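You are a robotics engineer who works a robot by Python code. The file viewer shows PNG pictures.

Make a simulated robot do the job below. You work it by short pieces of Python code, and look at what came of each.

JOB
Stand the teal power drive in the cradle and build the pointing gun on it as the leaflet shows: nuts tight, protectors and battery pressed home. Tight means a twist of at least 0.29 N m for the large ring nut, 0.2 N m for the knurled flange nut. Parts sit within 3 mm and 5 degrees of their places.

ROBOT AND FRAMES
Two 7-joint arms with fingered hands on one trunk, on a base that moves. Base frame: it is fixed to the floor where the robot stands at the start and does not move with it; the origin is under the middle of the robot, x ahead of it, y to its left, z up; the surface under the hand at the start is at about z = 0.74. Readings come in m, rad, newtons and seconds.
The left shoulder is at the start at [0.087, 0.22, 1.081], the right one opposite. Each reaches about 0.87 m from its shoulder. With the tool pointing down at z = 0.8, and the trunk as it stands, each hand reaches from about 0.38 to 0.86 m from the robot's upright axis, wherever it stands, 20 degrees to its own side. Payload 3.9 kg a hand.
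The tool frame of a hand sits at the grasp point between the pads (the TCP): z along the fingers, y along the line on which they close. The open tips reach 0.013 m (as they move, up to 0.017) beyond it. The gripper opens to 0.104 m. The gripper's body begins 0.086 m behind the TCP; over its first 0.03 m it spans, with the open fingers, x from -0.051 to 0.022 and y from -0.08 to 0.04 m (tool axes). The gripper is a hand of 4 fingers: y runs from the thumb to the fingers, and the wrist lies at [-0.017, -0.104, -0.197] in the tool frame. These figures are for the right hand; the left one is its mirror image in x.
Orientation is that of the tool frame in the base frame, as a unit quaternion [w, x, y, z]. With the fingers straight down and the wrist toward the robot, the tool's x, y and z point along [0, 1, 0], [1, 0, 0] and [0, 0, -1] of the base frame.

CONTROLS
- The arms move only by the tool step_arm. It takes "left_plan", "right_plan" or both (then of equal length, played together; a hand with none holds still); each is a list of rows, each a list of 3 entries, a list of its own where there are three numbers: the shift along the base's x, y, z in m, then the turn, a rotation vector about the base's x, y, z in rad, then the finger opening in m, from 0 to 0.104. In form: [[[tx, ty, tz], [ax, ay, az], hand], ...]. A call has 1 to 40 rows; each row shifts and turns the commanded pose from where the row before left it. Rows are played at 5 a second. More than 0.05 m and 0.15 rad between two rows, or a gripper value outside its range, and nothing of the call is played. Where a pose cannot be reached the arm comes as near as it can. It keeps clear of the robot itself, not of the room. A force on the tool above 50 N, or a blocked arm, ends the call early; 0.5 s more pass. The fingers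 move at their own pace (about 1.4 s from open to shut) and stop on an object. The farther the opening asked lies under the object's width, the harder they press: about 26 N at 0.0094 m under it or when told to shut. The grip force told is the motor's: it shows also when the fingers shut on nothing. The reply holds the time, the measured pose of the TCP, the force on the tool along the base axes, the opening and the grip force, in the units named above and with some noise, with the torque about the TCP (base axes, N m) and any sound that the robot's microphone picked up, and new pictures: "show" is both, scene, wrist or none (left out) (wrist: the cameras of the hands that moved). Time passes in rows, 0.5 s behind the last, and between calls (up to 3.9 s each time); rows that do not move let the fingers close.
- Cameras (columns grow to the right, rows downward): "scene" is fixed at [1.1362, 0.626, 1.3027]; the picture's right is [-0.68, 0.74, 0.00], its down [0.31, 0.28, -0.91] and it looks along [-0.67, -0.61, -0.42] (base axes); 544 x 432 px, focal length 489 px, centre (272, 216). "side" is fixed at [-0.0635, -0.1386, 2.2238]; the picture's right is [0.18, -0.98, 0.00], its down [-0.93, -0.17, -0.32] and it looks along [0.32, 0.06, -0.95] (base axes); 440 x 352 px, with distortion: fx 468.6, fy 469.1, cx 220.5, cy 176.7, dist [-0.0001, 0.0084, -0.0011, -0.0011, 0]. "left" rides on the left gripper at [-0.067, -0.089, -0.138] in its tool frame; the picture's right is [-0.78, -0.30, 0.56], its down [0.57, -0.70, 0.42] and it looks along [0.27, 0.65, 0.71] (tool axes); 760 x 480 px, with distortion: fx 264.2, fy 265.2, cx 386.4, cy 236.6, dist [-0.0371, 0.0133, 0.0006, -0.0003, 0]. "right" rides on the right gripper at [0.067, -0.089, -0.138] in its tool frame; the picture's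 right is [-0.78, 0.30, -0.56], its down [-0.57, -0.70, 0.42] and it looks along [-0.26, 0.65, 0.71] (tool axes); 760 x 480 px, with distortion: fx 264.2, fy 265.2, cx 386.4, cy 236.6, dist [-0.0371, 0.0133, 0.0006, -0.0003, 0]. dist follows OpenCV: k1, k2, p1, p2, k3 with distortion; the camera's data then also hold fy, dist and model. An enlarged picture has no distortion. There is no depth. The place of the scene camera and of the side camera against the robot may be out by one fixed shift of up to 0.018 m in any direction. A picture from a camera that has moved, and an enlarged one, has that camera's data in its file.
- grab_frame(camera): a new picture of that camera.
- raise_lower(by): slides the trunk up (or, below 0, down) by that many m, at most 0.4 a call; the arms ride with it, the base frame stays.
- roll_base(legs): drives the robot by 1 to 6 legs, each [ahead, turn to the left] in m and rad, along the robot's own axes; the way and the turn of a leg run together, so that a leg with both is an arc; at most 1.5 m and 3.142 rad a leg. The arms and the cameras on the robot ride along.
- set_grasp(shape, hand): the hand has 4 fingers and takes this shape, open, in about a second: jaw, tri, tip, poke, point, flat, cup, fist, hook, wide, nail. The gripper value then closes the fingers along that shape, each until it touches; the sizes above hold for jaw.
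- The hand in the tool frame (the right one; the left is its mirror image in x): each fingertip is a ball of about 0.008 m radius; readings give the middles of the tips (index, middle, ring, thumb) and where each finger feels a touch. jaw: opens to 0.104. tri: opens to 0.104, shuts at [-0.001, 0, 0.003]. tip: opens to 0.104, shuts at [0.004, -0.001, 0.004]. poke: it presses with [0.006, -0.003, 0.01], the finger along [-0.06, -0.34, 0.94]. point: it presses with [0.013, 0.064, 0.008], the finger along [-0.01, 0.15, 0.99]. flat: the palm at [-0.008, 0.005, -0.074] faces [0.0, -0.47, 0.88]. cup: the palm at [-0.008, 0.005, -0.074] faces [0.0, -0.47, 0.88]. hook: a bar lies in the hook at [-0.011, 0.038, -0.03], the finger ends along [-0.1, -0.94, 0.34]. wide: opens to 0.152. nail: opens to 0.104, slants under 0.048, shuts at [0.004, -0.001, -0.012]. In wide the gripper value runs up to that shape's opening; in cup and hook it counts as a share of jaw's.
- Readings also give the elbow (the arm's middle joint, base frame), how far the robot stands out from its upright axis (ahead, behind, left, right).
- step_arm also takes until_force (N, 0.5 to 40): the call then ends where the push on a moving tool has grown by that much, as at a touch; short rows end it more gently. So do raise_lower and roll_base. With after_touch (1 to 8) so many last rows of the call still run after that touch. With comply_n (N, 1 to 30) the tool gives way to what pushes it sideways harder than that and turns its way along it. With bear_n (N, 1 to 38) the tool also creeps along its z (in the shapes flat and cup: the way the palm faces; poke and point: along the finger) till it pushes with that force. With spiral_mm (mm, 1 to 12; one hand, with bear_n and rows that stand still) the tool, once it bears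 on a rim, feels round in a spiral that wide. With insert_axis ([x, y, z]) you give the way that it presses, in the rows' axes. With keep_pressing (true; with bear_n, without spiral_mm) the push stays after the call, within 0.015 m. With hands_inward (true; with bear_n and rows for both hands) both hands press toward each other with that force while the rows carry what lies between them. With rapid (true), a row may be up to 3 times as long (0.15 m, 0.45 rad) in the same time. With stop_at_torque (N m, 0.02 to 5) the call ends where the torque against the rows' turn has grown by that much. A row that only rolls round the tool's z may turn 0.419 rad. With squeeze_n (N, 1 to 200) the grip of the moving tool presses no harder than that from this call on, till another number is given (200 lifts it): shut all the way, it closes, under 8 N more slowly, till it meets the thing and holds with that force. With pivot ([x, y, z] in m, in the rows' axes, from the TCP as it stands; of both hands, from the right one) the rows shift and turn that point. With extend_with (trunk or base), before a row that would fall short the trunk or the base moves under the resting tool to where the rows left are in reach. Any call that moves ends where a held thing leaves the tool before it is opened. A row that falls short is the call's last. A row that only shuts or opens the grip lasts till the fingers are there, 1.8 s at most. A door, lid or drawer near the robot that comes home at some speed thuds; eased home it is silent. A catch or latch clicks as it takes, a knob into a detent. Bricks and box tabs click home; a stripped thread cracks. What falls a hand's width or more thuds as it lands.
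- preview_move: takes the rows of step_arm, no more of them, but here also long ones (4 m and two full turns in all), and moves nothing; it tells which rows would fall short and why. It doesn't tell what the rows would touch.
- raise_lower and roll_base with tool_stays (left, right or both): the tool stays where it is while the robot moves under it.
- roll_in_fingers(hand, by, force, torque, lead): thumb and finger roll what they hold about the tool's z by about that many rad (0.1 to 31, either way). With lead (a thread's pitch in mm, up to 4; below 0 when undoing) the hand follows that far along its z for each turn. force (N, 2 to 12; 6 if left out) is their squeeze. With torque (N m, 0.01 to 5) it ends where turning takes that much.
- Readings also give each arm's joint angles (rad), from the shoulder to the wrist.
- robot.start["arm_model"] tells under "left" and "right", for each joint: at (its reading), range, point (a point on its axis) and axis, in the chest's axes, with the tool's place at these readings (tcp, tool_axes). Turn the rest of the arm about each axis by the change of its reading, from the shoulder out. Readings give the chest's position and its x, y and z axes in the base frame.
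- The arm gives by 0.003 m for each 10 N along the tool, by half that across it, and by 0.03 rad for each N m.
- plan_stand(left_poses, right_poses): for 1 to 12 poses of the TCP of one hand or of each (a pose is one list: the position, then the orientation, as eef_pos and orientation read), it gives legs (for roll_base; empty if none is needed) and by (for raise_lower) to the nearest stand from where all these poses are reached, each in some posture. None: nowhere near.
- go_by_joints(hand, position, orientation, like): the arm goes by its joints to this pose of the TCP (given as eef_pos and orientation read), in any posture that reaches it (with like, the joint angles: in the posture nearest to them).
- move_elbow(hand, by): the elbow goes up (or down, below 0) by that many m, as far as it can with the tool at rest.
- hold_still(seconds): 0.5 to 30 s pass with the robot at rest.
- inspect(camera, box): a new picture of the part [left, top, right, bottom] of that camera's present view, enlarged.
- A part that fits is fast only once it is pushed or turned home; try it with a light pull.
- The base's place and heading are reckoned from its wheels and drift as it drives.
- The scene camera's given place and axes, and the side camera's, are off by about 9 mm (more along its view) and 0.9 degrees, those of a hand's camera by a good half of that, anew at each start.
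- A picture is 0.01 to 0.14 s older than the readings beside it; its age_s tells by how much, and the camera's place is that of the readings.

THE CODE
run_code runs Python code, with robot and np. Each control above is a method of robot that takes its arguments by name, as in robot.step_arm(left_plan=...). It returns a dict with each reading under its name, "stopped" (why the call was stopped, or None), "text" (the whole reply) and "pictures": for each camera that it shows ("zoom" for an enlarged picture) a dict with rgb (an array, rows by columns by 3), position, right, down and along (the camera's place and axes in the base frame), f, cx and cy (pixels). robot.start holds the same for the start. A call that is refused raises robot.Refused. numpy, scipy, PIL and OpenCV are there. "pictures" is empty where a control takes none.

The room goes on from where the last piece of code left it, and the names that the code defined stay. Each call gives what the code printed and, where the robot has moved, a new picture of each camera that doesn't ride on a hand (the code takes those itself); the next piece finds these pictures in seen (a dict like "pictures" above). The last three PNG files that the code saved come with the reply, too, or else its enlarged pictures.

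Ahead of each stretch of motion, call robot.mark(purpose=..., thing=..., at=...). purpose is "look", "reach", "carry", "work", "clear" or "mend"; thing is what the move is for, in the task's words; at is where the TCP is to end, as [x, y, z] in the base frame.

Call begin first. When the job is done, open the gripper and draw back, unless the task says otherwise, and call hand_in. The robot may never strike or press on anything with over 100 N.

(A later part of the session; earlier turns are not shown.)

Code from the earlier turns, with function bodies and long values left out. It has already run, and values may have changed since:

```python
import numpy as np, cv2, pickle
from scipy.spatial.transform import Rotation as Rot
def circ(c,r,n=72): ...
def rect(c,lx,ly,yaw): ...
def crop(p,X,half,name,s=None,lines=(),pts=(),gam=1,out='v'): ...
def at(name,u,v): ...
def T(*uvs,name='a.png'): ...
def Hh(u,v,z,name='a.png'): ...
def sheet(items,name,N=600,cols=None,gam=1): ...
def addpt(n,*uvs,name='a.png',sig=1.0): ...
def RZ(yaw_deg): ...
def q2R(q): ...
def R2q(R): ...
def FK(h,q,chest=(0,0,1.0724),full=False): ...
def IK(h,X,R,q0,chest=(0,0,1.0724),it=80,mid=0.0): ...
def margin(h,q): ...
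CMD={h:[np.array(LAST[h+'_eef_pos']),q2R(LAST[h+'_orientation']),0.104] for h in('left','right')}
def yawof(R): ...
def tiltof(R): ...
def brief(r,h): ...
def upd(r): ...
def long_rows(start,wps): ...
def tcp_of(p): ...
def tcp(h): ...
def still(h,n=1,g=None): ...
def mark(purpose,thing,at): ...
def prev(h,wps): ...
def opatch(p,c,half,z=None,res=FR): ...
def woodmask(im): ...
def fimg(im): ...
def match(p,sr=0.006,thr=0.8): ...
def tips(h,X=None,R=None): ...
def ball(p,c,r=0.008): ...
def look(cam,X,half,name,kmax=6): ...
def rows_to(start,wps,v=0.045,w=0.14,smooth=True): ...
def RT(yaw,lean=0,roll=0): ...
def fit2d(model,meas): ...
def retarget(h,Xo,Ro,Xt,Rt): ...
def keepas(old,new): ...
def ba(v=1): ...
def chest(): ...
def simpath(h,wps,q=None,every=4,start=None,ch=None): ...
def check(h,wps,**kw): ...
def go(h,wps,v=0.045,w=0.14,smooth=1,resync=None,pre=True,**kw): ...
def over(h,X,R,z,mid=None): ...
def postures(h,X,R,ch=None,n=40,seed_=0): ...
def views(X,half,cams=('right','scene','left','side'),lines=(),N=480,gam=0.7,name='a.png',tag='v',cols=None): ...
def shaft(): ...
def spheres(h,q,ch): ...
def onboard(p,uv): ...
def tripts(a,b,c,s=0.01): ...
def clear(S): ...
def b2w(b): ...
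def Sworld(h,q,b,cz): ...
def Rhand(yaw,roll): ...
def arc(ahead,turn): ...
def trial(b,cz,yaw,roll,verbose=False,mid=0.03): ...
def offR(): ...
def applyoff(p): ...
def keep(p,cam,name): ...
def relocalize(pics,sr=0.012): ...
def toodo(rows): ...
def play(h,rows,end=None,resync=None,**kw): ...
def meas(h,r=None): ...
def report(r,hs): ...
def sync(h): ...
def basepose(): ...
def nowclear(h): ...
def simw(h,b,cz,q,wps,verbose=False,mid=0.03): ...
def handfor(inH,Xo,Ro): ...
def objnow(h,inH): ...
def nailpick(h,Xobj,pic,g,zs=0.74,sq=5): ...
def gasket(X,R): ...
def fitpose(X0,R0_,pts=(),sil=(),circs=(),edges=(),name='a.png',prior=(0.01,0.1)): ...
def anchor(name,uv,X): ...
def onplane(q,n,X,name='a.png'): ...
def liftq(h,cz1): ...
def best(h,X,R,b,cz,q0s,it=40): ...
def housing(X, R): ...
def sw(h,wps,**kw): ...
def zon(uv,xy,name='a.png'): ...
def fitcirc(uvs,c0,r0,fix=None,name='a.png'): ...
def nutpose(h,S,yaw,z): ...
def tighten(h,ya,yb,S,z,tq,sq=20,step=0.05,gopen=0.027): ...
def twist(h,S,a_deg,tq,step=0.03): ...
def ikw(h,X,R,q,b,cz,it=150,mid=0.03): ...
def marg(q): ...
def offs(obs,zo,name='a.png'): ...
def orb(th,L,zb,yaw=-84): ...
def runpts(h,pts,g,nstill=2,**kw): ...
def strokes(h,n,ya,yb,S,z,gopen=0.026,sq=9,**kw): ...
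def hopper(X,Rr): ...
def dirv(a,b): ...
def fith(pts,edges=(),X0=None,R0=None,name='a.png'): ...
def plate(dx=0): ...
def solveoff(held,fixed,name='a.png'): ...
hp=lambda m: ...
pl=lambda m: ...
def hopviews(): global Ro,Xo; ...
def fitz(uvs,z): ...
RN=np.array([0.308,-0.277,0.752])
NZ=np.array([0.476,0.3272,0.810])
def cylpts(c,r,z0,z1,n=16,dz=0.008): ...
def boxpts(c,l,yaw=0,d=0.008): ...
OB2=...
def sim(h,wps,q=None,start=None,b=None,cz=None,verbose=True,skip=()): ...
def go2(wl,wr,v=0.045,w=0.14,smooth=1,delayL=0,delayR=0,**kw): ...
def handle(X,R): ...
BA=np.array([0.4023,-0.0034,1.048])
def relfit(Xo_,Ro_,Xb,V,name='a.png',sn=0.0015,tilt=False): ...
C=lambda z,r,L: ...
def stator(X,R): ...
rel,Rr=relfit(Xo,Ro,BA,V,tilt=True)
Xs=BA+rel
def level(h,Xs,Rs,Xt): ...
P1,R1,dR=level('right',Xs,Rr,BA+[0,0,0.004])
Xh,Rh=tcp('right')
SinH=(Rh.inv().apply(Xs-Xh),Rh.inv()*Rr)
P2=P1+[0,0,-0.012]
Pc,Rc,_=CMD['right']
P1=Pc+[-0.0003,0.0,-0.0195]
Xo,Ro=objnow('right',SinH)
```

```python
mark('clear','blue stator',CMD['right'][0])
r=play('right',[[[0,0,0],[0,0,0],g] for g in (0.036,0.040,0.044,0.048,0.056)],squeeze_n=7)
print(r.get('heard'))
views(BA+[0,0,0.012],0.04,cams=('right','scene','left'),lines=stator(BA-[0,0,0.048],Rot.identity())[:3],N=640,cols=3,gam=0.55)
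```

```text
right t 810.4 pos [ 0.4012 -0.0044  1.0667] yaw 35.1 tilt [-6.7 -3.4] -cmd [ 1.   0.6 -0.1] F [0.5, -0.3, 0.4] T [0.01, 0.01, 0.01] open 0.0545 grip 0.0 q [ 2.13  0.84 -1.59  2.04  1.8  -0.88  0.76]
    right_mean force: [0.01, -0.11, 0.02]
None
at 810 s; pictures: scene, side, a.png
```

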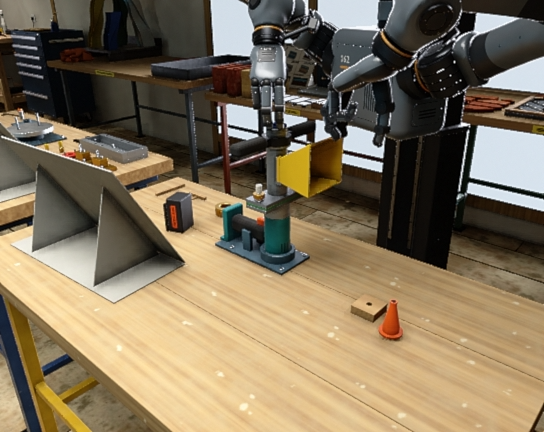

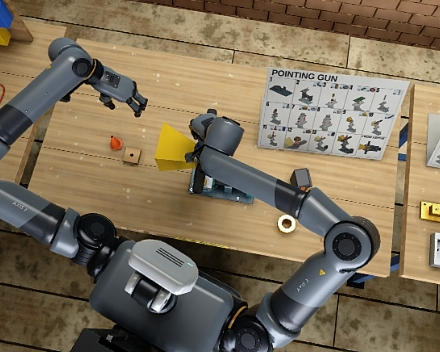

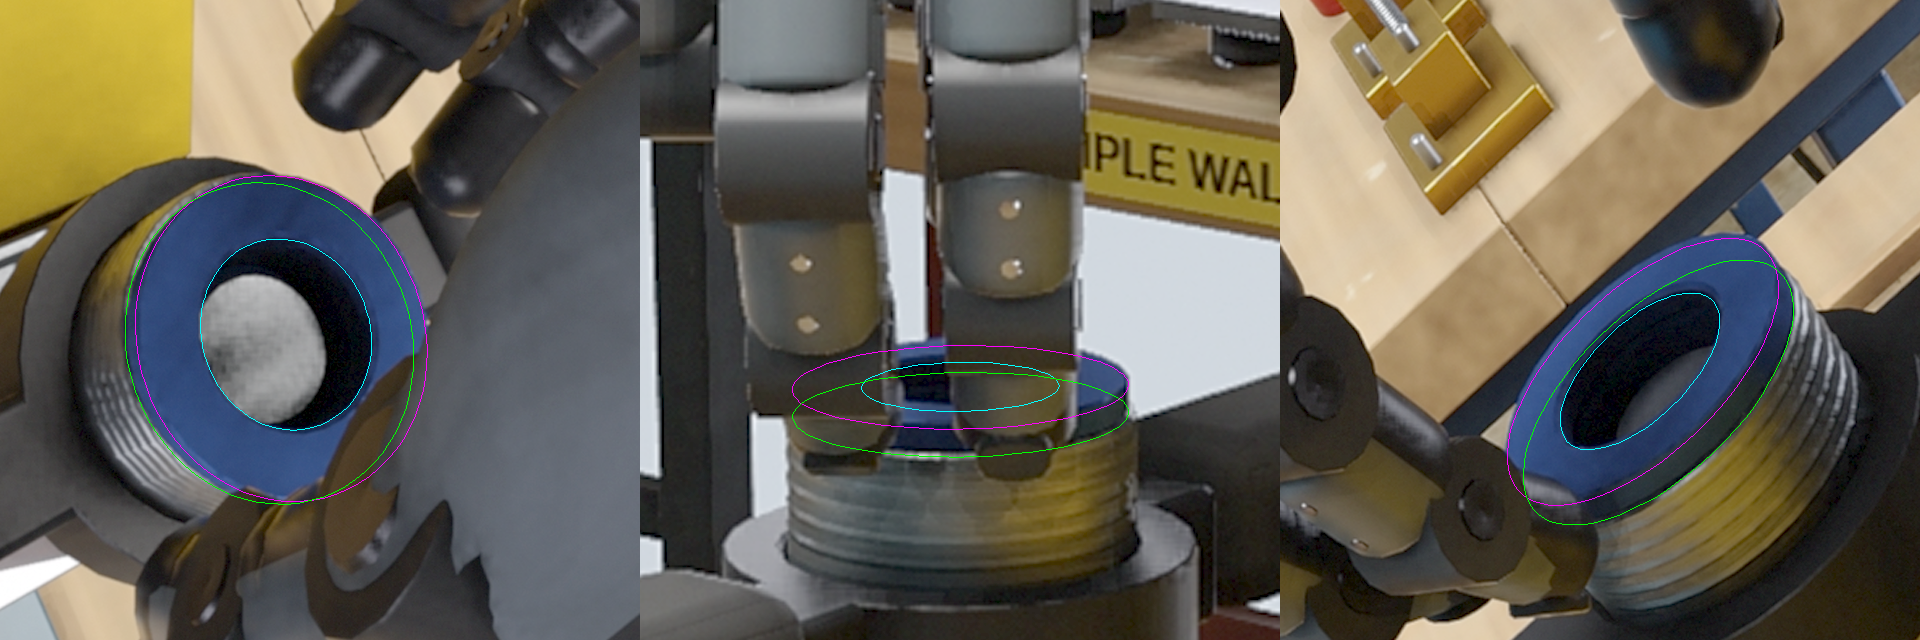

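```python
Pc,Rc,_=CMD['right']
OB2.pop('stator',None)
WR=[(Pc+[0,0,0.03],Rc,0.058,0.02),(np.array([0.395,-0.07,1.11]),RZ(38),0.07),(np.array([0.375,-0.20,1.04]),RZ(40),0.08)]
WL=[(np.array([0.474,0.322,0.90]),RZ(-90),0.046),(np.array([NZ[0],NZ[1],0.835]),RZ(-90),0.046,0.03)]
sim('right',WR); q,_=sim('left',WL+[(np.array([NZ[0],NZ[1],0.7755]),RZ(-90),0.046),(np.array([0.46,0.29,1.0]),RZ(-90),0),(np.array([0.42,0.16,1.12]),RZ(-90),0),(np.array([0.4023,-0.003,1.11]),RZ(-90),0),(np.array([0.4023,-0.003,1.082]),RZ(-90),0)])
print(check('left',WL),check('right',WR))
mark('reach','orange nozzle',WL[-1][0])
r=go2(WL,WR)
def nozzle(X,R): return [X+R.apply(l) for l in [circ([0,0,0.070],0.0066),circ([0,0,0.009],0.021),circ([0,0,0.0055],0.021),circ([0,0,0.009],0.0152),circ([0,0,0],0.012)]]
views(NZ-[0,0,0.025],0.06,cams=('left','scene'),lines=nozzle(np.array([NZ[0],NZ[1],0.74]),Rot.identity()),N=700)
views(RN,0.045,cams=('right','scene','side'),N=640,name='b.png',tag='w')
```

```text
[ 0.4   -0.005  1.097] 35 e0.0000 dq0.07 [ 2.08  0.85 -1.46  2.01  1.82 -0.99  0.73] {}
[ 0.395 -0.07   1.11 ] 38 e0.0000 dq0.07 [ 1.91  1.12 -1.34  2.18  1.73 -0.96  0.61] {}
[ 0.375 -0.2    1.04 ] 40 e0.0000 dq0.06 [ 1.56  1.47 -1.25  2.33  1.76 -0.89  0.24] {}
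[0.474 0.322 0.9  ] -90 e0.0000 dq0.07 [ 1.09  1.98 -1.38  1.83  2.55 -1.1  -1.49] {}
[0.476 0.327 0.835] -90 e0.0000 dq0.04 [ 0.99  1.88 -1.42  1.76  2.56 -0.99 -1.6 ] {'nozzle': (0.037, 8)}
[0.476 0.327 0.776] -90 e0.0000 dq0.06 [ 0.82  1.76 -1.36  1.67  2.56 -0.92 -1.67] {'nozzle': (-0.001, 8)}
[0.46 0.29 1.  ] -90 e0.0000 dq0.06 [ 1.19  2.1  -1.22  1.94  2.56 -1.24 -1.27] {'nozzle': (0.004, 8)}
[0.42 0.16 1.12] -90 e0.0000 dq0.06 [ 1.62  2.02 -1.16  2.15  2.52 -1.31 -0.72] {}
[ 0.402 -0.003  1.11 ] -90 e0.0000 dq0.06 [ 1.6   1.6  -1.06  2.23  2.23 -1.09 -0.24] {}
[ 0.402 -0.003  1.082] -90 e0.0000 dq0.04 [ 1.52  1.61 -1.05  2.28  2.18 -1.04 -0.24] {}
True True
left t 812.7 pos [0.4777 0.3263 0.8338] yaw -90.2 tilt [-0.2 -0. ] -cmd [ 1.7 -0.9 -1.2] F [0.1, -0.3, 0.7] T [-0.02, 0.02, -0.04] open 0.0459 grip 0.0 q [ 0.74  1.87 -1.16  1.74  2.55 -1.01 -1.58]
right t 812.7 pos [ 0.3757 -0.199   1.0386] yaw 39.8 tilt [0.1 0.2] -cmd [ 0.7  1.  -1.4] F [0.5, -0.8, -0.7] T [-0.01, -0.01, 0.0] open 0.0827 grip 0.2 q [ 1.93  1.48 -1.65  2.32  1.84 -0.75  0.21]
at 813 s; pictures: scene, side, a.png, b.png
```

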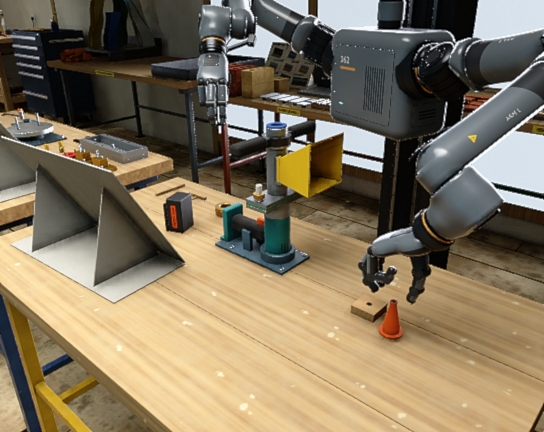

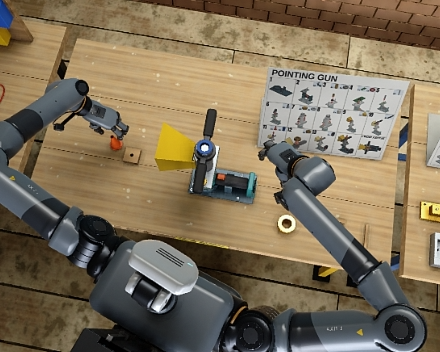

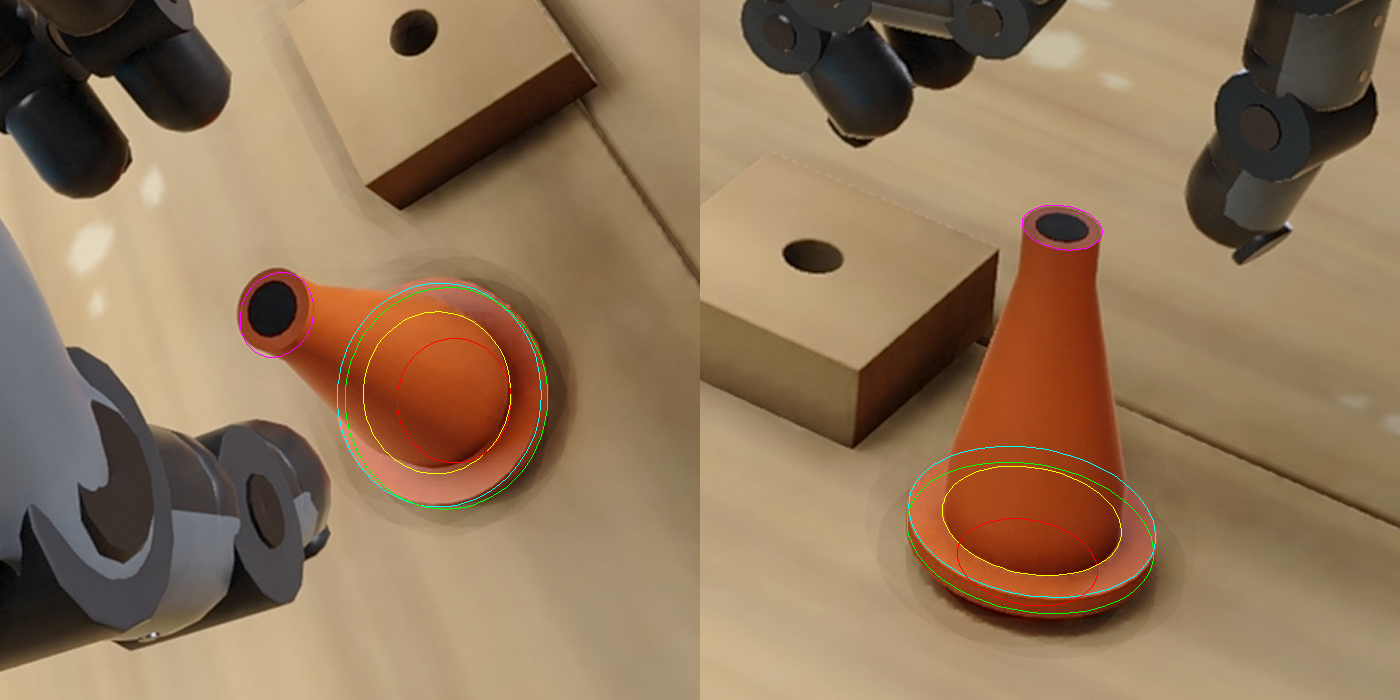

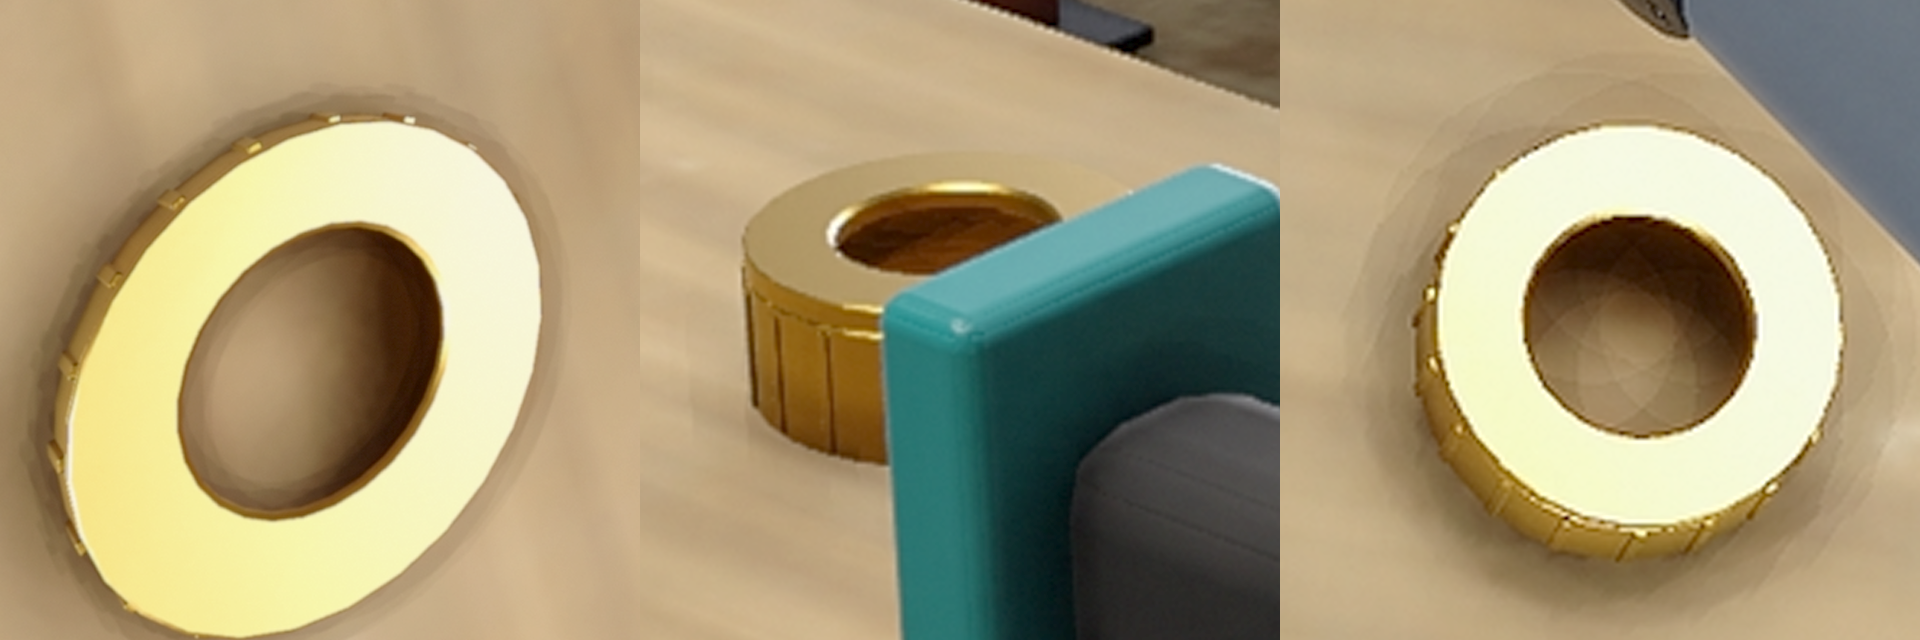

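```python
no=[(1438,322),(1500,172),(1637,123),(1780,178),(1842,322),(1785,465),(1640,523),(1495,465),(742,250),(800,186),(940,151),(1080,163),(790,292),(870,304)]
ni=[(1520,322),(1637,211),(1757,322),(1640,439),(826,236),(950,180),(900,273)]
print(fitcirc(no,[0.308,-0.277,0.763],0.029,name='b.png'),fitcirc(ni,[0.308,-0.277,0.763],0.016,name='b.png'))
print(fitcirc([(752,402),(790,436),(840,457),(880,462),(1425,385),(1470,490),(1570,552),(1680,555),(1770,510)],[0.308,-0.277,0.74],0.029,name='b.png'))
Pc,Rc,_=CMD['left']
Pg=np.array([0.4749,0.3281,0.7765])
mark('reach','orange nozzle',Pg)
r=go('left',[(Pg+[0,0,0.015],Rc,0.04,0.02),(Pg,Rc,0.036,0.007)],smooth=0,pre=False,until_force=2.5)
print(tips('left'))
r=play('left',[[[0,0,0],[0,0,0],0.0]]+[[[0,0,0],[0,0,0],0.0]]*2,squeeze_n=7)
print(tips('left'))
views(NZ-[0,0,0.035],0.05,cams=('left','scene'),lines=nozzle(np.array([NZ[0],NZ[1],0.74]),Rot.identity()),N=700)
```

```text
(array([ 0.3057, -0.2812,  0.7641,  0.0284]), np.float64(0.0012008571072304672)) (array([ 0.3054, -0.2814,  0.7642,  0.0166]), np.float64(0.0004937023178382162))
(array([ 0.3052, -0.2823,  0.7402,  0.0285]), np.float64(0.00047603015905376203))
left t 815.5 pos [0.4771 0.3271 0.7748] yaw -90.2 tilt [-0.1  0.1] -cmd [ 2.2 -1.  -1.7] F [0.4, 0.3, -1.4] T [0.01, 0.01, -0.01] open 0.0348 grip 0.1 q [ 0.68  1.76 -1.19  1.68  2.53 -0.93 -1.65]
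[[0.4676 0.3027 0.7709]
 [0.4873 0.3023 0.7707]
 [0.5068 0.3345 0.8282]
 [0.4762 0.355  0.7716]]
left t 817.2 pos [0.4768 0.3268 0.775 ] yaw -90.2 tilt [-0.1  0.1] -cmd [ 1.9 -1.3 -1.5] F [-0.2, 0.0, 0.7] T [-0.02, 0.0, -0.02] open 0.0177 grip 6.7 q [ 0.68  1.76 -1.19  1.68  2.53 -0.93 -1.65]
    left_mean force: [-0.14, -0.09, 0.16] | left_touch: [[-0.0057, 0.0126, 0.0052], [0.0079, 0.0103, 0.0068], -, [0.0012, -0.0127, 0.0045]]
[[0.4686 0.311  0.771 ]
 [0.4876 0.312  0.7711]
 [0.5063 0.3345 0.8362]
 [0.4763 0.3459 0.772 ]]
at 817 s; pictures: scene, side, a.png
```

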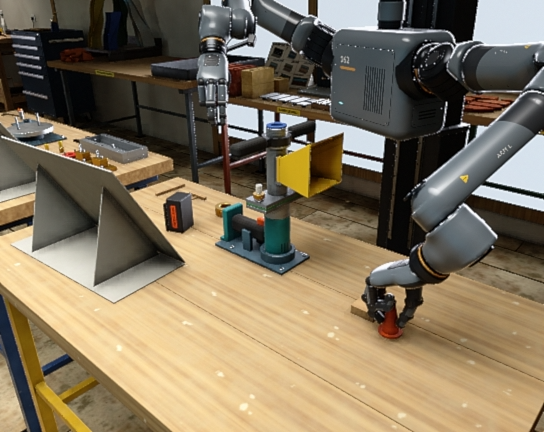

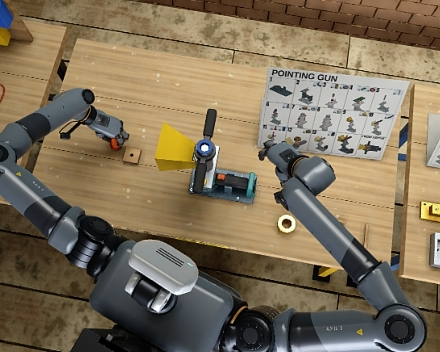

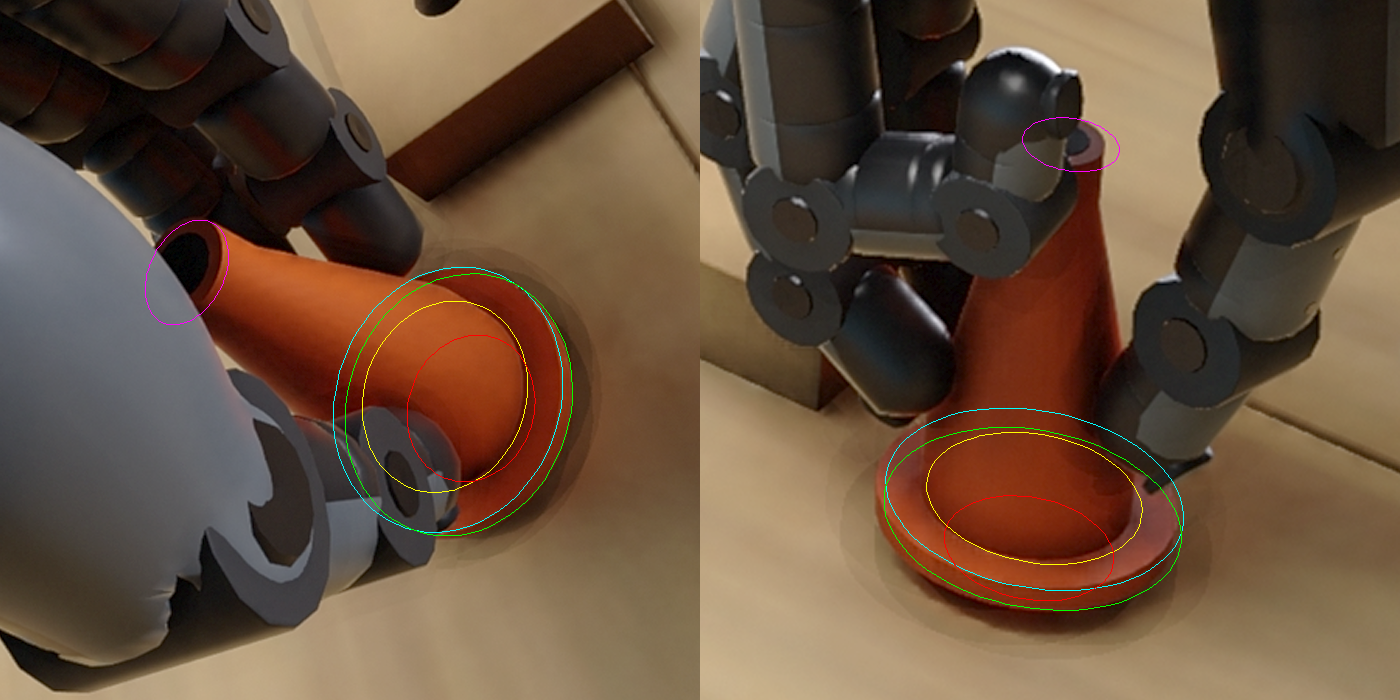

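```python
RN=np.array([0.3055,-0.2815,0.764])
Pc,Rc,_=CMD['left']
Pt=np.array([BA[0]-0.0005,BA[1]+0.0012,1.096])
WL=[(Pc+[0,0,0.015],Rc,0.0,0.008),(np.array([0.465,0.30,0.97]),Rc,0.0),(np.array([0.435,0.21,1.11]),Rc,0.0),(np.array([0.405,0.03,1.118]),Rc,0.0),(Pt+[0,0,0.008],Rc,0.0,0.02),(Pt,Rc,0.0,0.008)]
mark('carry','orange nozzle',Pt)
r=go('left',WL)
views(BA+[0,0,0.03],0.055,cams=('left','scene','right','side'),N=800,cols=2,gam=0.55)
```

```text
left t 821.5 pos [ 0.4044 -0.0029  1.0961] yaw -90.2 tilt [0.  0.1] -cmd [ 2.6 -0.7  0.1] F [-0.4, -0.5, -0.9] T [-0.03, 0.01, 0.04] open 0.0163 grip 7.4 q [ 1.23  1.51 -0.69  2.24  2.11 -1.18 -0.18]
    left_touch: [[-0.0059, 0.0121, 0.0046], [0.0079, 0.0111, 0.0064], -, [0.0001, -0.0121, 0.0039]]
at 822 s; pictures: scene, side, a.png
```

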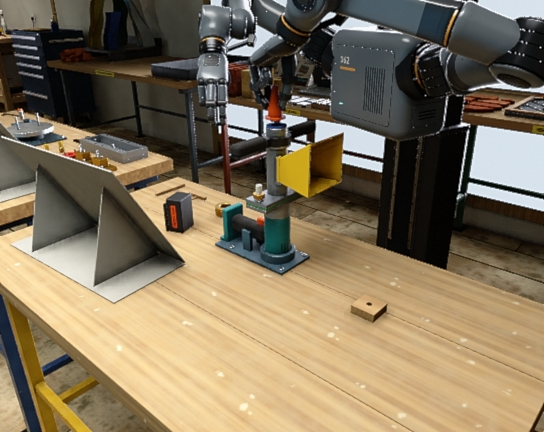

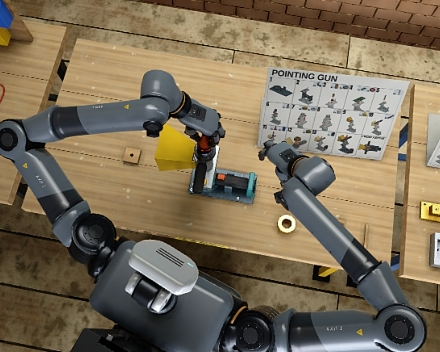

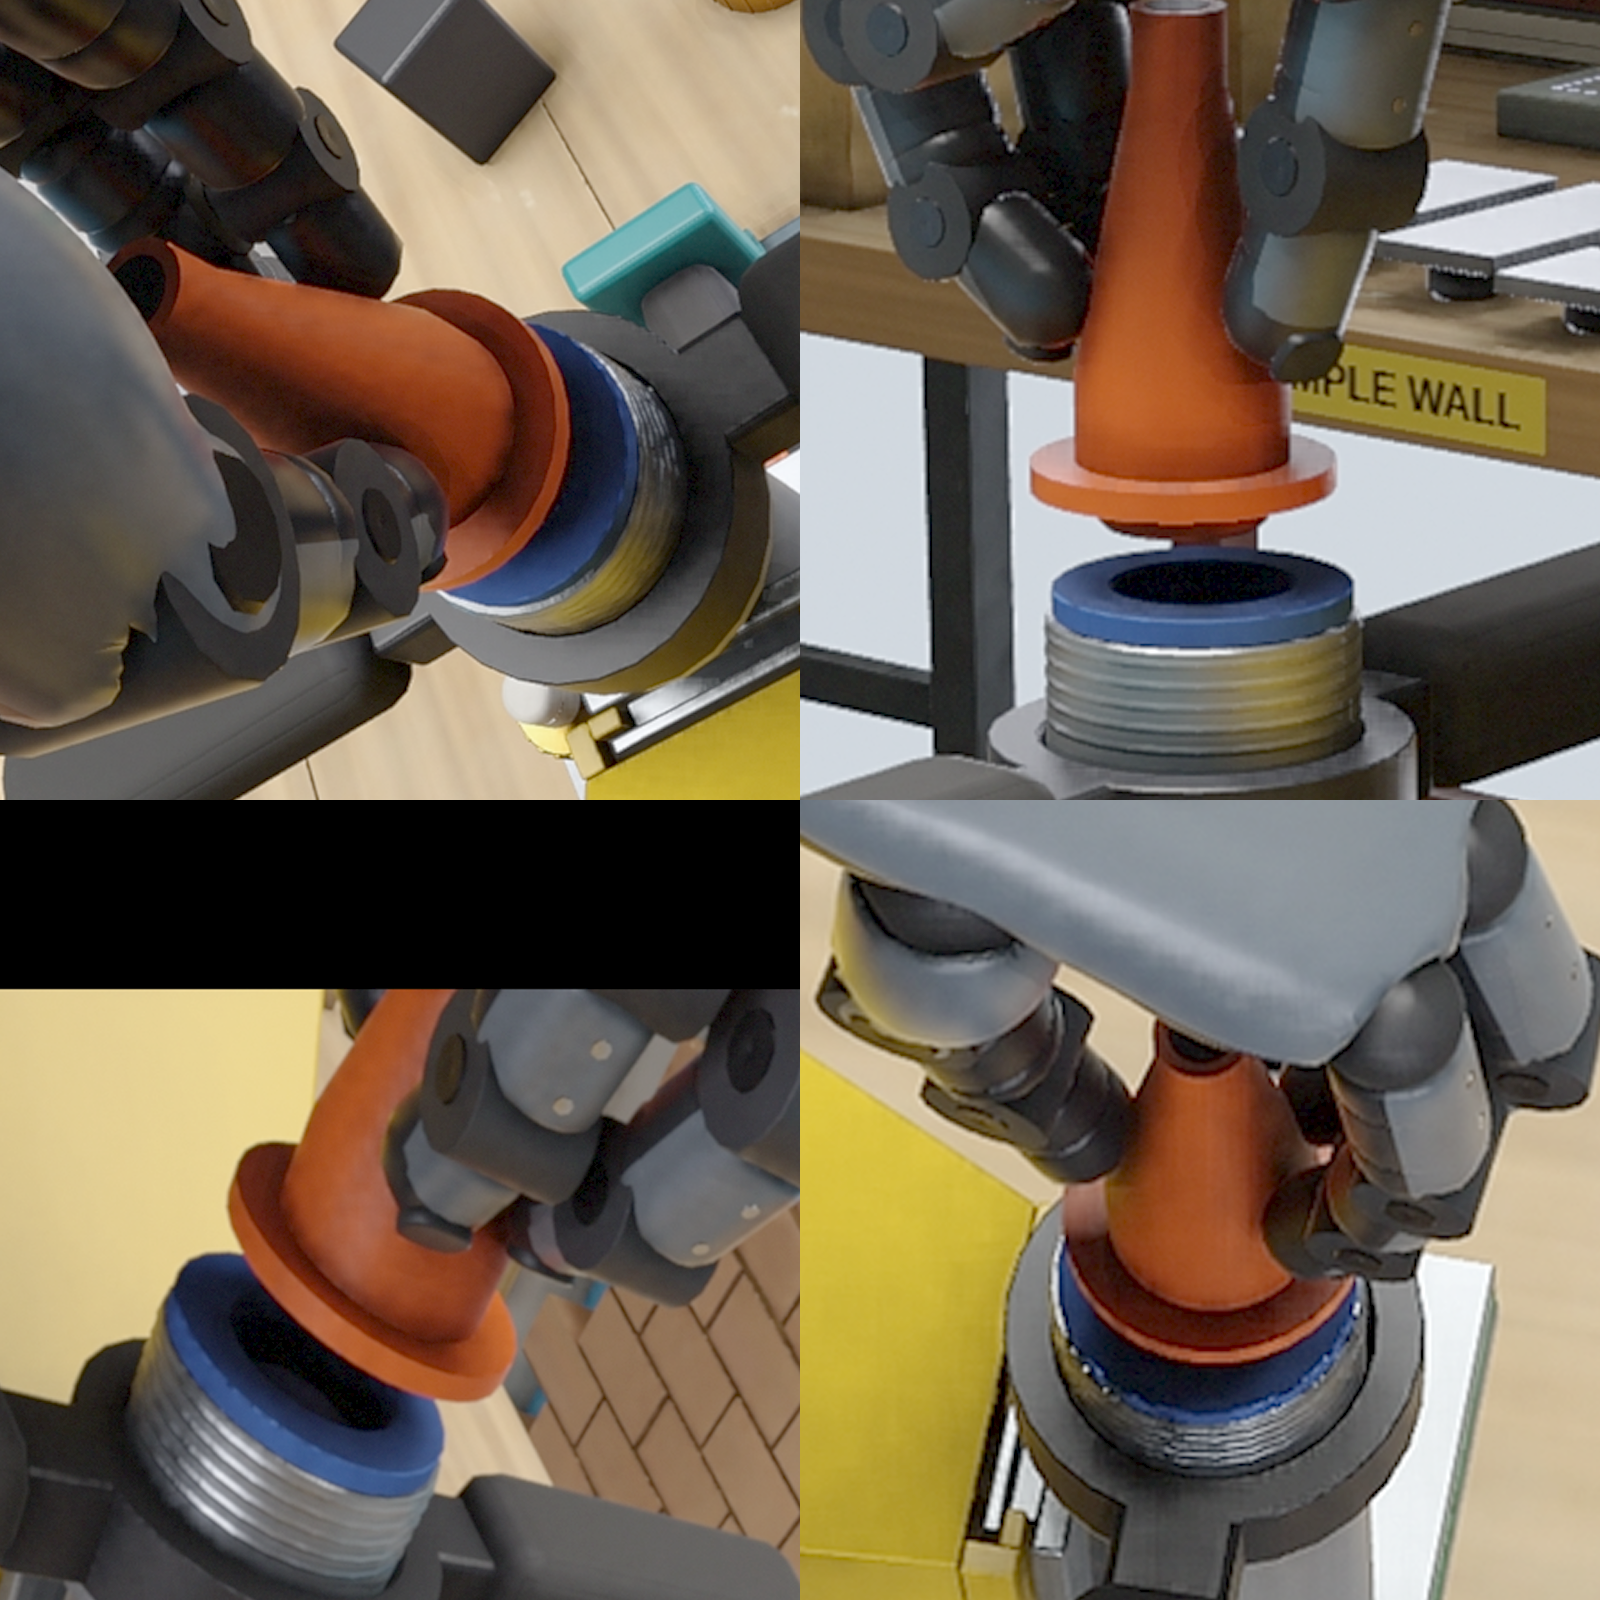

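```python
Xb=BA+[0,0,0.004]
Xo=np.array([BA[0]+0.002,BA[1]-0.001,1.060]); Ro=Rot.identity()
V=[(C(0.0048,0.021,[(570,420),(545,340),(540,520),(470,582)])+C(0.0088,0.021,[(430,289),(555,420)])+C(0.07,0.0066,[(150,237),(180,275),(160,318)]),
    C(0,0.0211,[(560,330),(610,380),(626,450),(590,545),(520,592),(460,598)])),
   (C(None,0.021,[(1031,478),(1336,472)])+C(0.0048,0.021,[(1184,523)])+C(0.0088,0.021,[(1184,494)])+C(0,0.0115,[(1184,539)])+C(None,0.0066,[(1131,30),(1226,30)]),
    C(None,0.0211,[(1052,597),(1353,592)])+C(0,0.0211,[(1202,546),(1202,619)])+C(0,0.0124,[(1111,583),(1293,580)])),
   (C(0.0048,0.021,[(235,1240),(300,1325),(400,1388),(470,1400)])+C(0.0088,0.021,[(270,1143),(515,1340)])+C(None,0.021,[(228,1200),(512,1370)]),
    C(0,0.0211,[(215,1252),(178,1280),(225,1375),(330,1455),(410,1470),(443,1435)])),
   (C(0.0048,0.021,[(1210,1364),(1110,1325),(1320,1322)])+C(None,0.021,[(1063,1225)])+C(0.07,0.0066,[(1200,1075),(1157,1035)]),
    C(0,0.0211,[(1060,1290),(1100,1380),(1200,1416),(1310,1385),(1355,1300)]))]
rel,Rr=relfit(Xo,Ro,Xb,V,tilt=True)
Xs=Xb+rel
def nozzle(X,R): return [X+R.apply(l) for l in [circ([0,0,0.070],0.0066),circ([0,0,0.0088],0.021),circ([0,0,0.0048],0.021),circ([0,0,0],0.0115)]]
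LL=nozzle(Xs,Rr)+[circ(Xb,0.0211)]
sheet([('v'+c,BA+[0,0,0.03],0.055,LL) for c in ('left','scene','right','side')],'b.png',N=600,cols=2,gam=0.55)
```

```text
shift [0.66 0.29 0.64] rel mm [ 2.66 -0.71  8.64] tilt [ 0.04 -0.28] views [[-0.2, 1.5, -0.1], [-0.2, -0.1, 0.8], [-0.5, 2.1, -0.5], [-0.6, -0.7, 0.2]] res [-0.3 -0.5  0.  -0.2  0.  -0.   0.3 -0.2  0.4  0.1  0.   0.   0.4  0.5 -0.4  0.2 -0.1  0.1  0.   0.4 -0.5  0.  -0.1 -0.2  0.3 -0.  -0.3 -0.2 -0.3 -0.5 -0.1
  0.3  0.1 -0.2 -0.1  0.8  0.1  0.1  0.3  0.1  0.5  0.6 -0.1 -0.   0.2  0.   0.5  0.5  0.1 -0.6  0.  -0.6  0.3]
at 822 s; pictures: b.png
```

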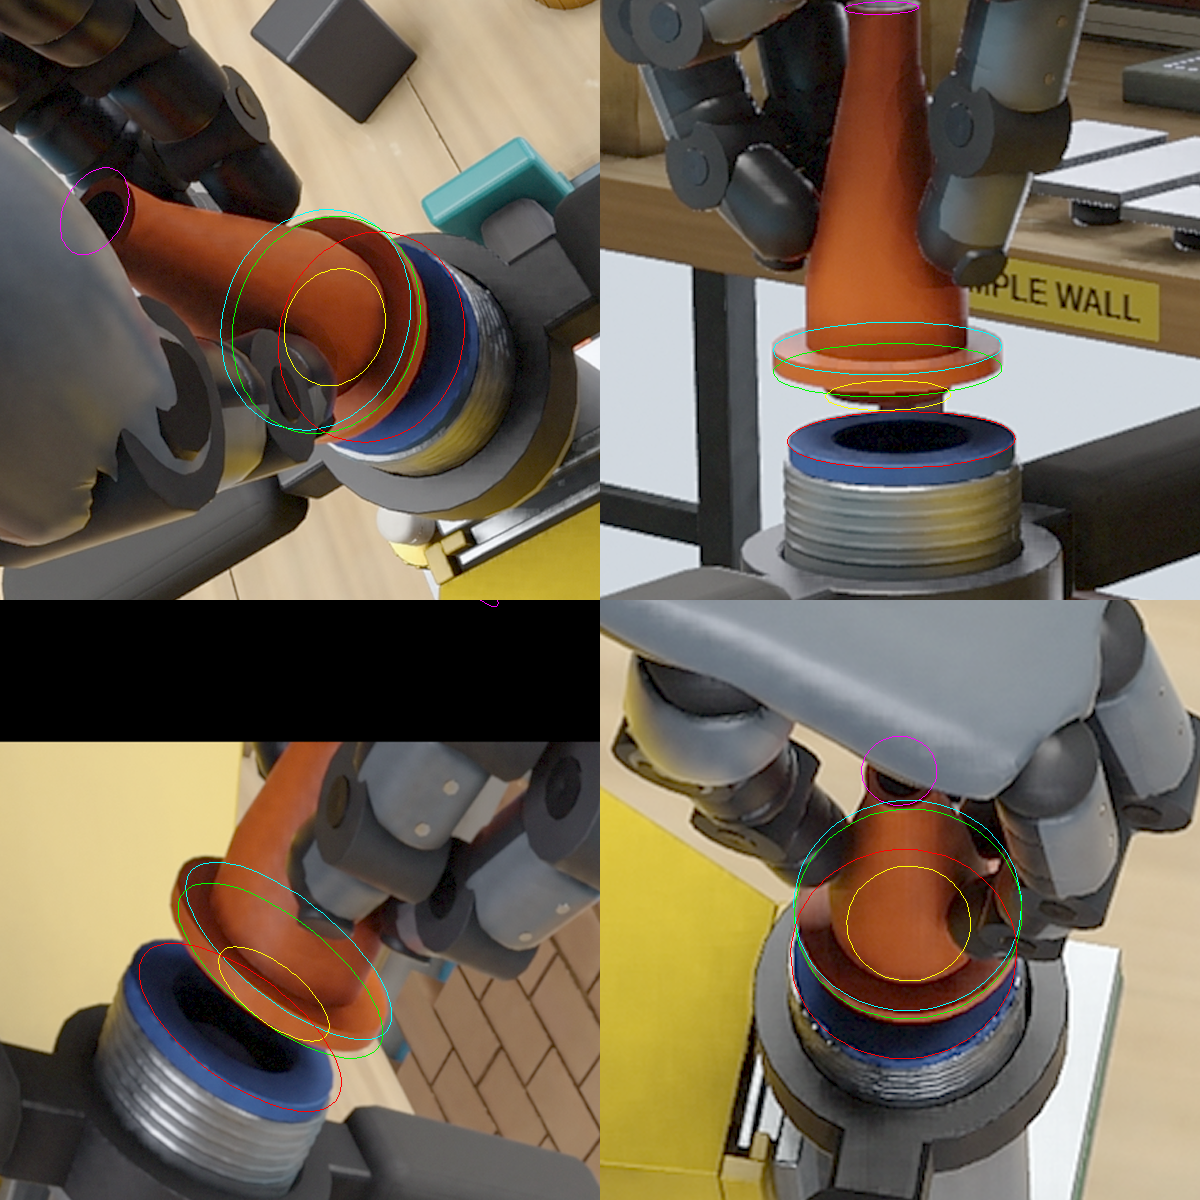

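```python
Xh,Rh=tcp('left'); ZinH=(Rh.inv().apply(Xs-Xh),Rh.inv()*Rr)
Pc,Rc,_=CMD['left']
P1=Pc+[-0.0019,0.0003,-0.0068]
mark('carry','orange nozzle',P1)
r=go('left',[(P1,Rc,0.0,0.002)],smooth=0,pre=False,until_force=1.5)
Xo,Ro=objnow('left',ZinH); print((Xo-Xb)*1e3)
views(BA+[0,0,0.008],0.032,cams=('left','scene','right','side'),N=700,cols=2,gam=0.55)
```

```text
left t 822.8 pos [ 0.4026 -0.0019  1.0878] yaw -90.2 tilt [-0.   0.1] -cmd [ 2.7  0.  -1.4] F [-0.4, 0.0, -0.1] T [-0.01, -0.01, 0.01] open 0.0163 grip 7.3 q [ 1.21  1.52 -0.69  2.26  2.1  -1.16 -0.18]
    left_touch: [[-0.0064, 0.0118, 0.0043], [0.008, 0.0112, 0.0057], -, [0.0, -0.0107, 0.0047]]
[ 0.6598 -0.489   1.0585]
at 823 s; pictures: scene, side, a.png
```

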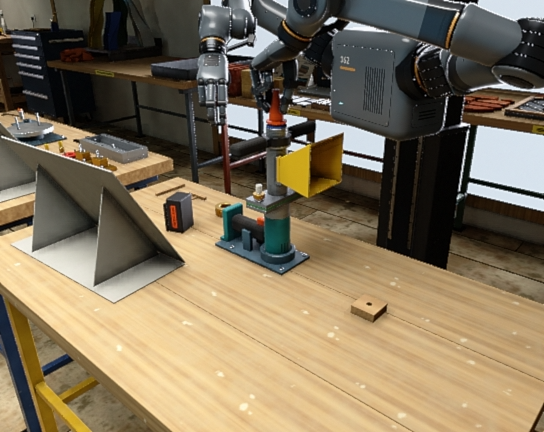

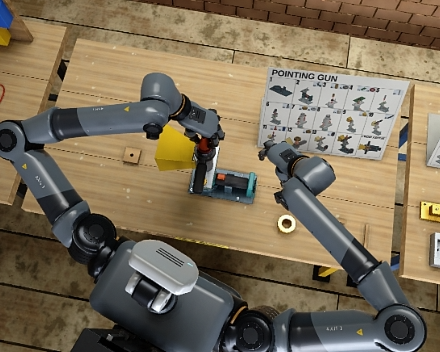

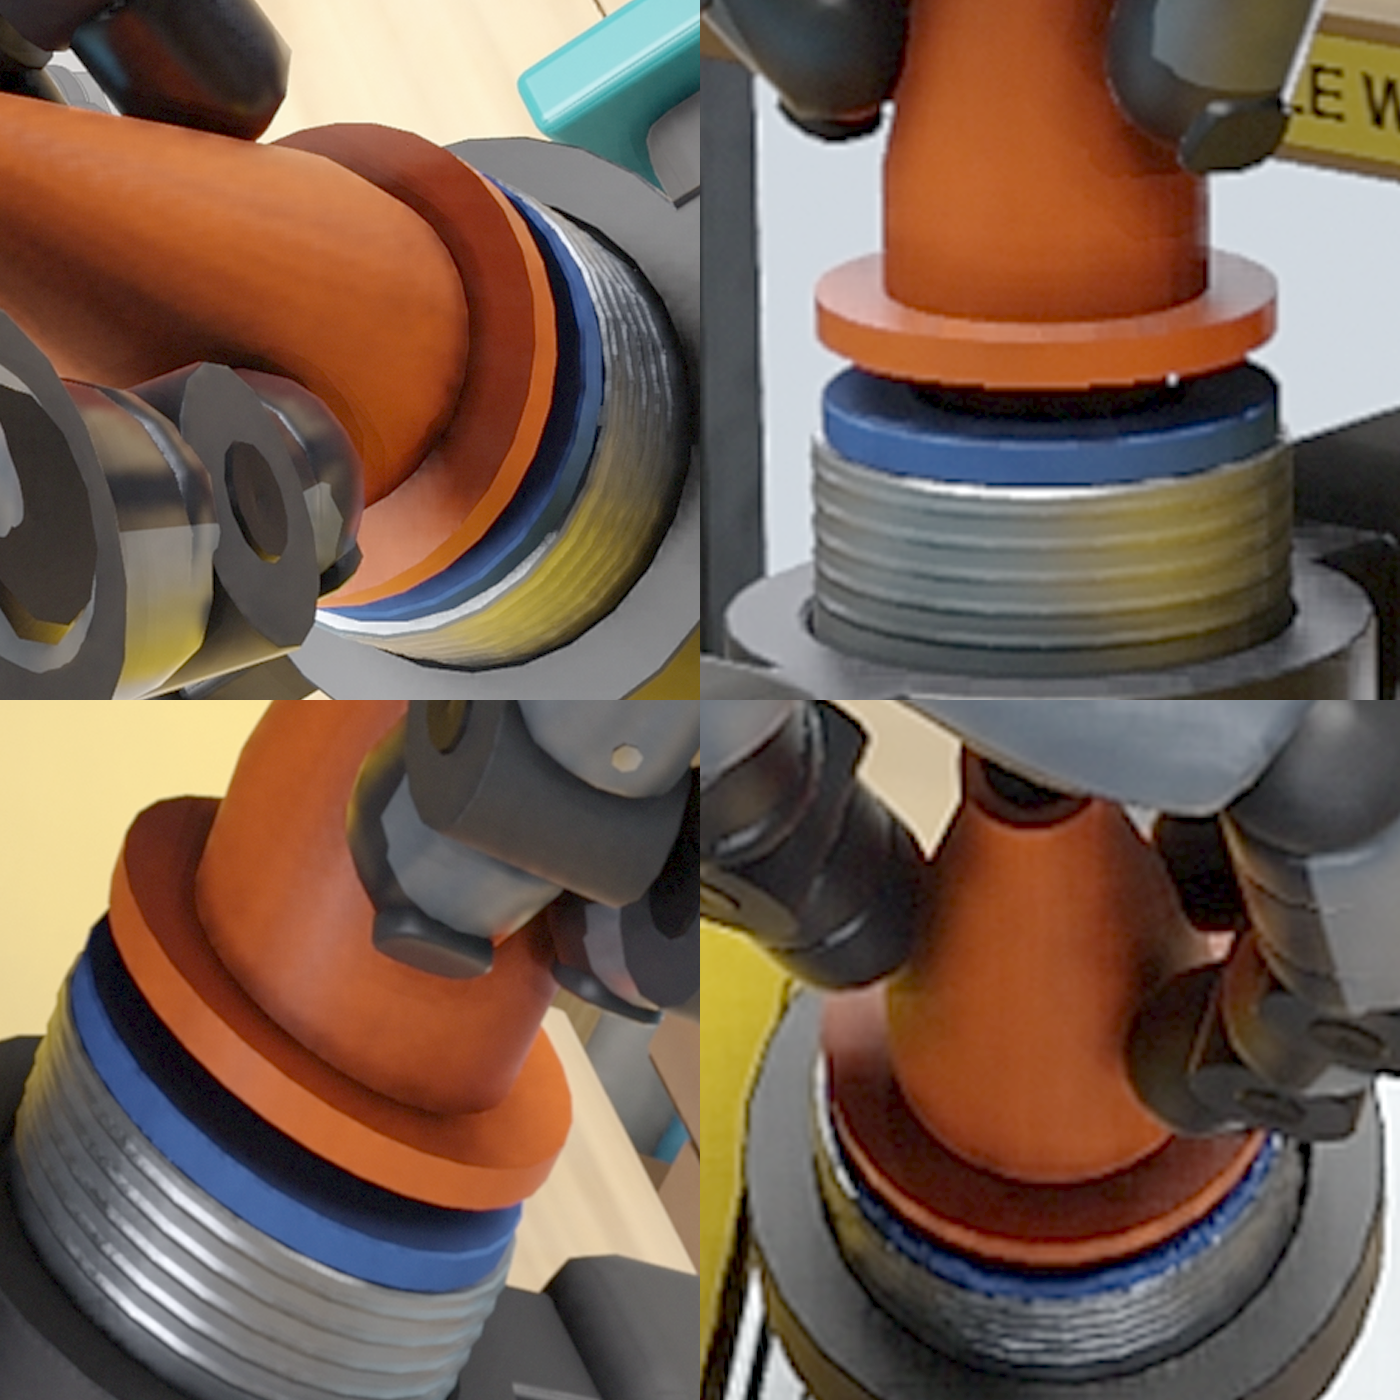

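```python
Pc,Rc,_=CMD['left']
P1=Pc+[-0.0004,0.0002,-0.008]
mark('carry','orange nozzle',P1)
r=go('left',[(P1,Rc,0.0,0.001)],smooth=0,pre=False,until_force=2)
Xo,Ro=objnow('left',ZinH); print((Xo-Xb)*1e3)
views(BA+[0,0,0.008],0.032,cams=('scene','right','side'),N=640,cols=3,gam=0.55)
```

```text
left t 824.6 pos [ 0.402  -0.0034  1.0852] yaw -90.2 tilt [-0.  0.] -cmd [ 2.5 -1.7  4. ] F [-0.7, 0.0, -1.2] T [0.0, 0.0, -0.02] open 0.0162 grip 7.3 q [ 1.21  1.52 -0.69  2.26  2.1  -1.16 -0.18]
    left_touch: [[-0.0054, 0.0118, 0.0052], [0.0077, 0.011, 0.0062], -, [-0.0004, -0.0127, 0.0044]] | stopped in row 7 (left hand): the force on the tool changed by as much as was asked
[ 0.1884 -1.9233 -1.6693]
at 825 s; pictures: scene, side, a.png
```

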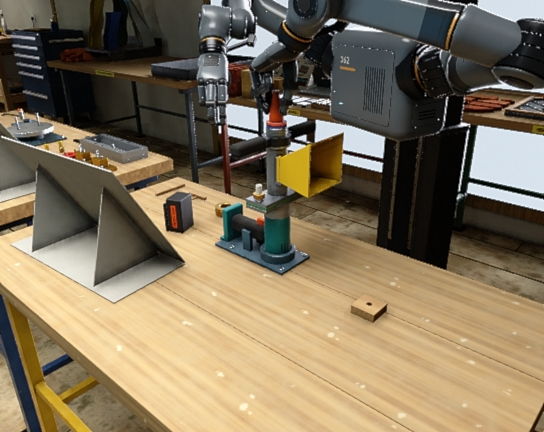

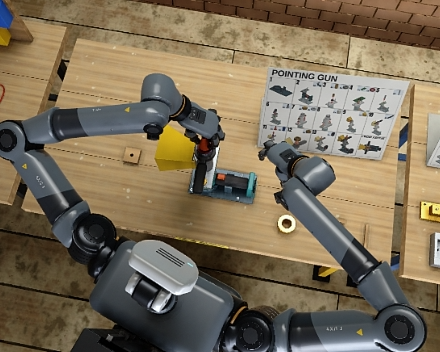

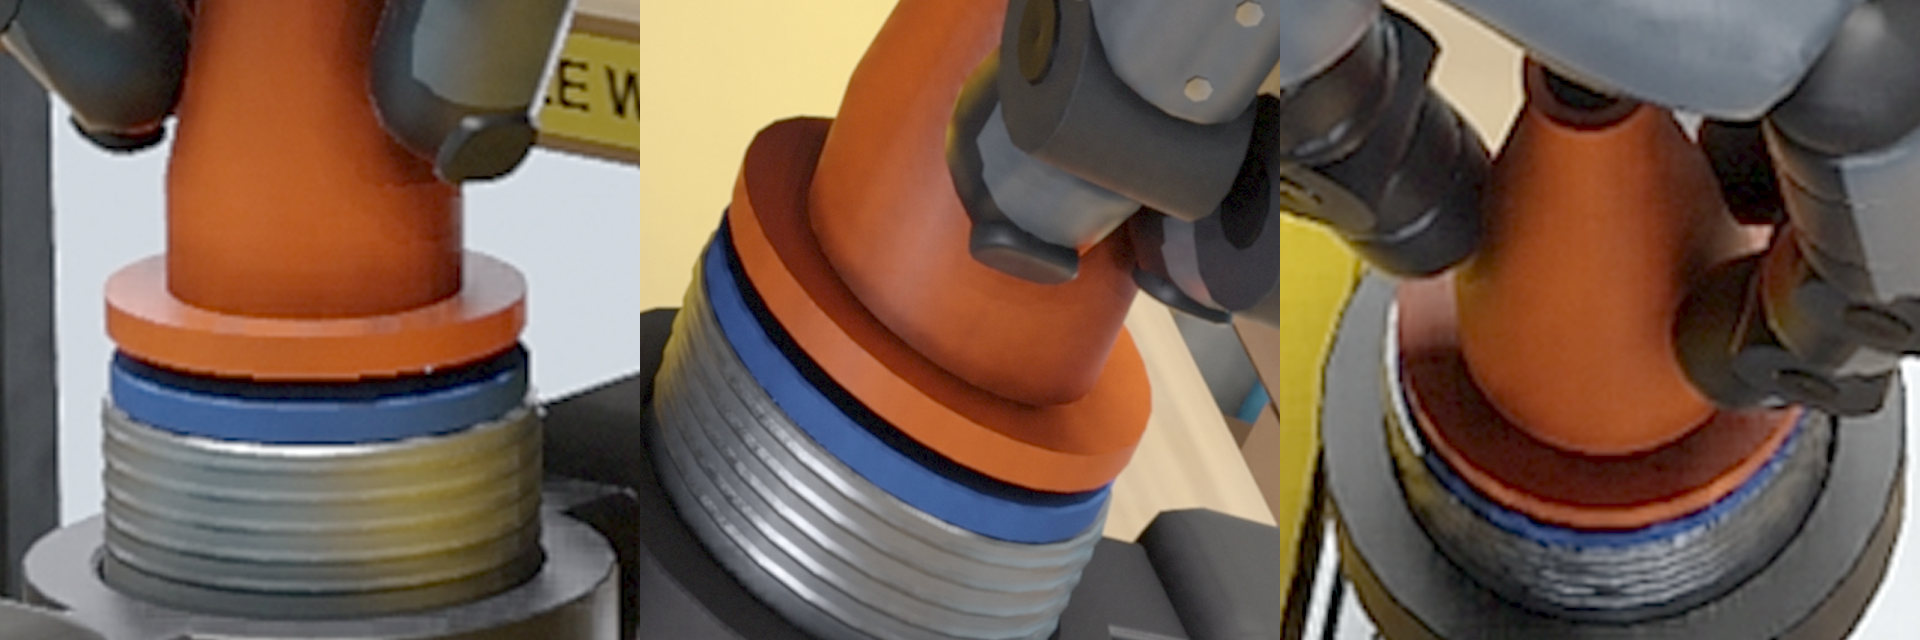

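```python
Pc,Rc,_=CMD['left']
P1=Pc+[0.0,0.0005,-0.0035]
mark('carry','orange nozzle',P1)
r=go('left',[(P1,Rc,0.0,0.0008)],smooth=0,pre=False,until_force=3.5)
Xo,Ro=objnow('left',ZinH); print((Xo-Xb)*1e3)
views(BA+[0,0,0.008],0.032,cams=('scene','right','side'),N=640,cols=3,gam=0.55)
```

```text
left t 826.0 pos [ 0.4025 -0.002   1.0825] yaw -90.3 tilt [-0.   0.1] -cmd [0.5 0.9 0.9] F [-0.3, 0.2, 1.9] T [0.0, 0.01, 0.0] open 0.0163 grip 6.9 q [ 1.2   1.53 -0.69  2.27  2.09 -1.15 -0.18]
    left_touch: [[-0.0055, 0.0119, 0.005], [0.0084, 0.0102, 0.0076], -, [-0.0001, -0.0116, 0.0036]]
[ 0.6929 -0.911  -4.2644]
at 826 s; pictures: scene, side, a.png
```

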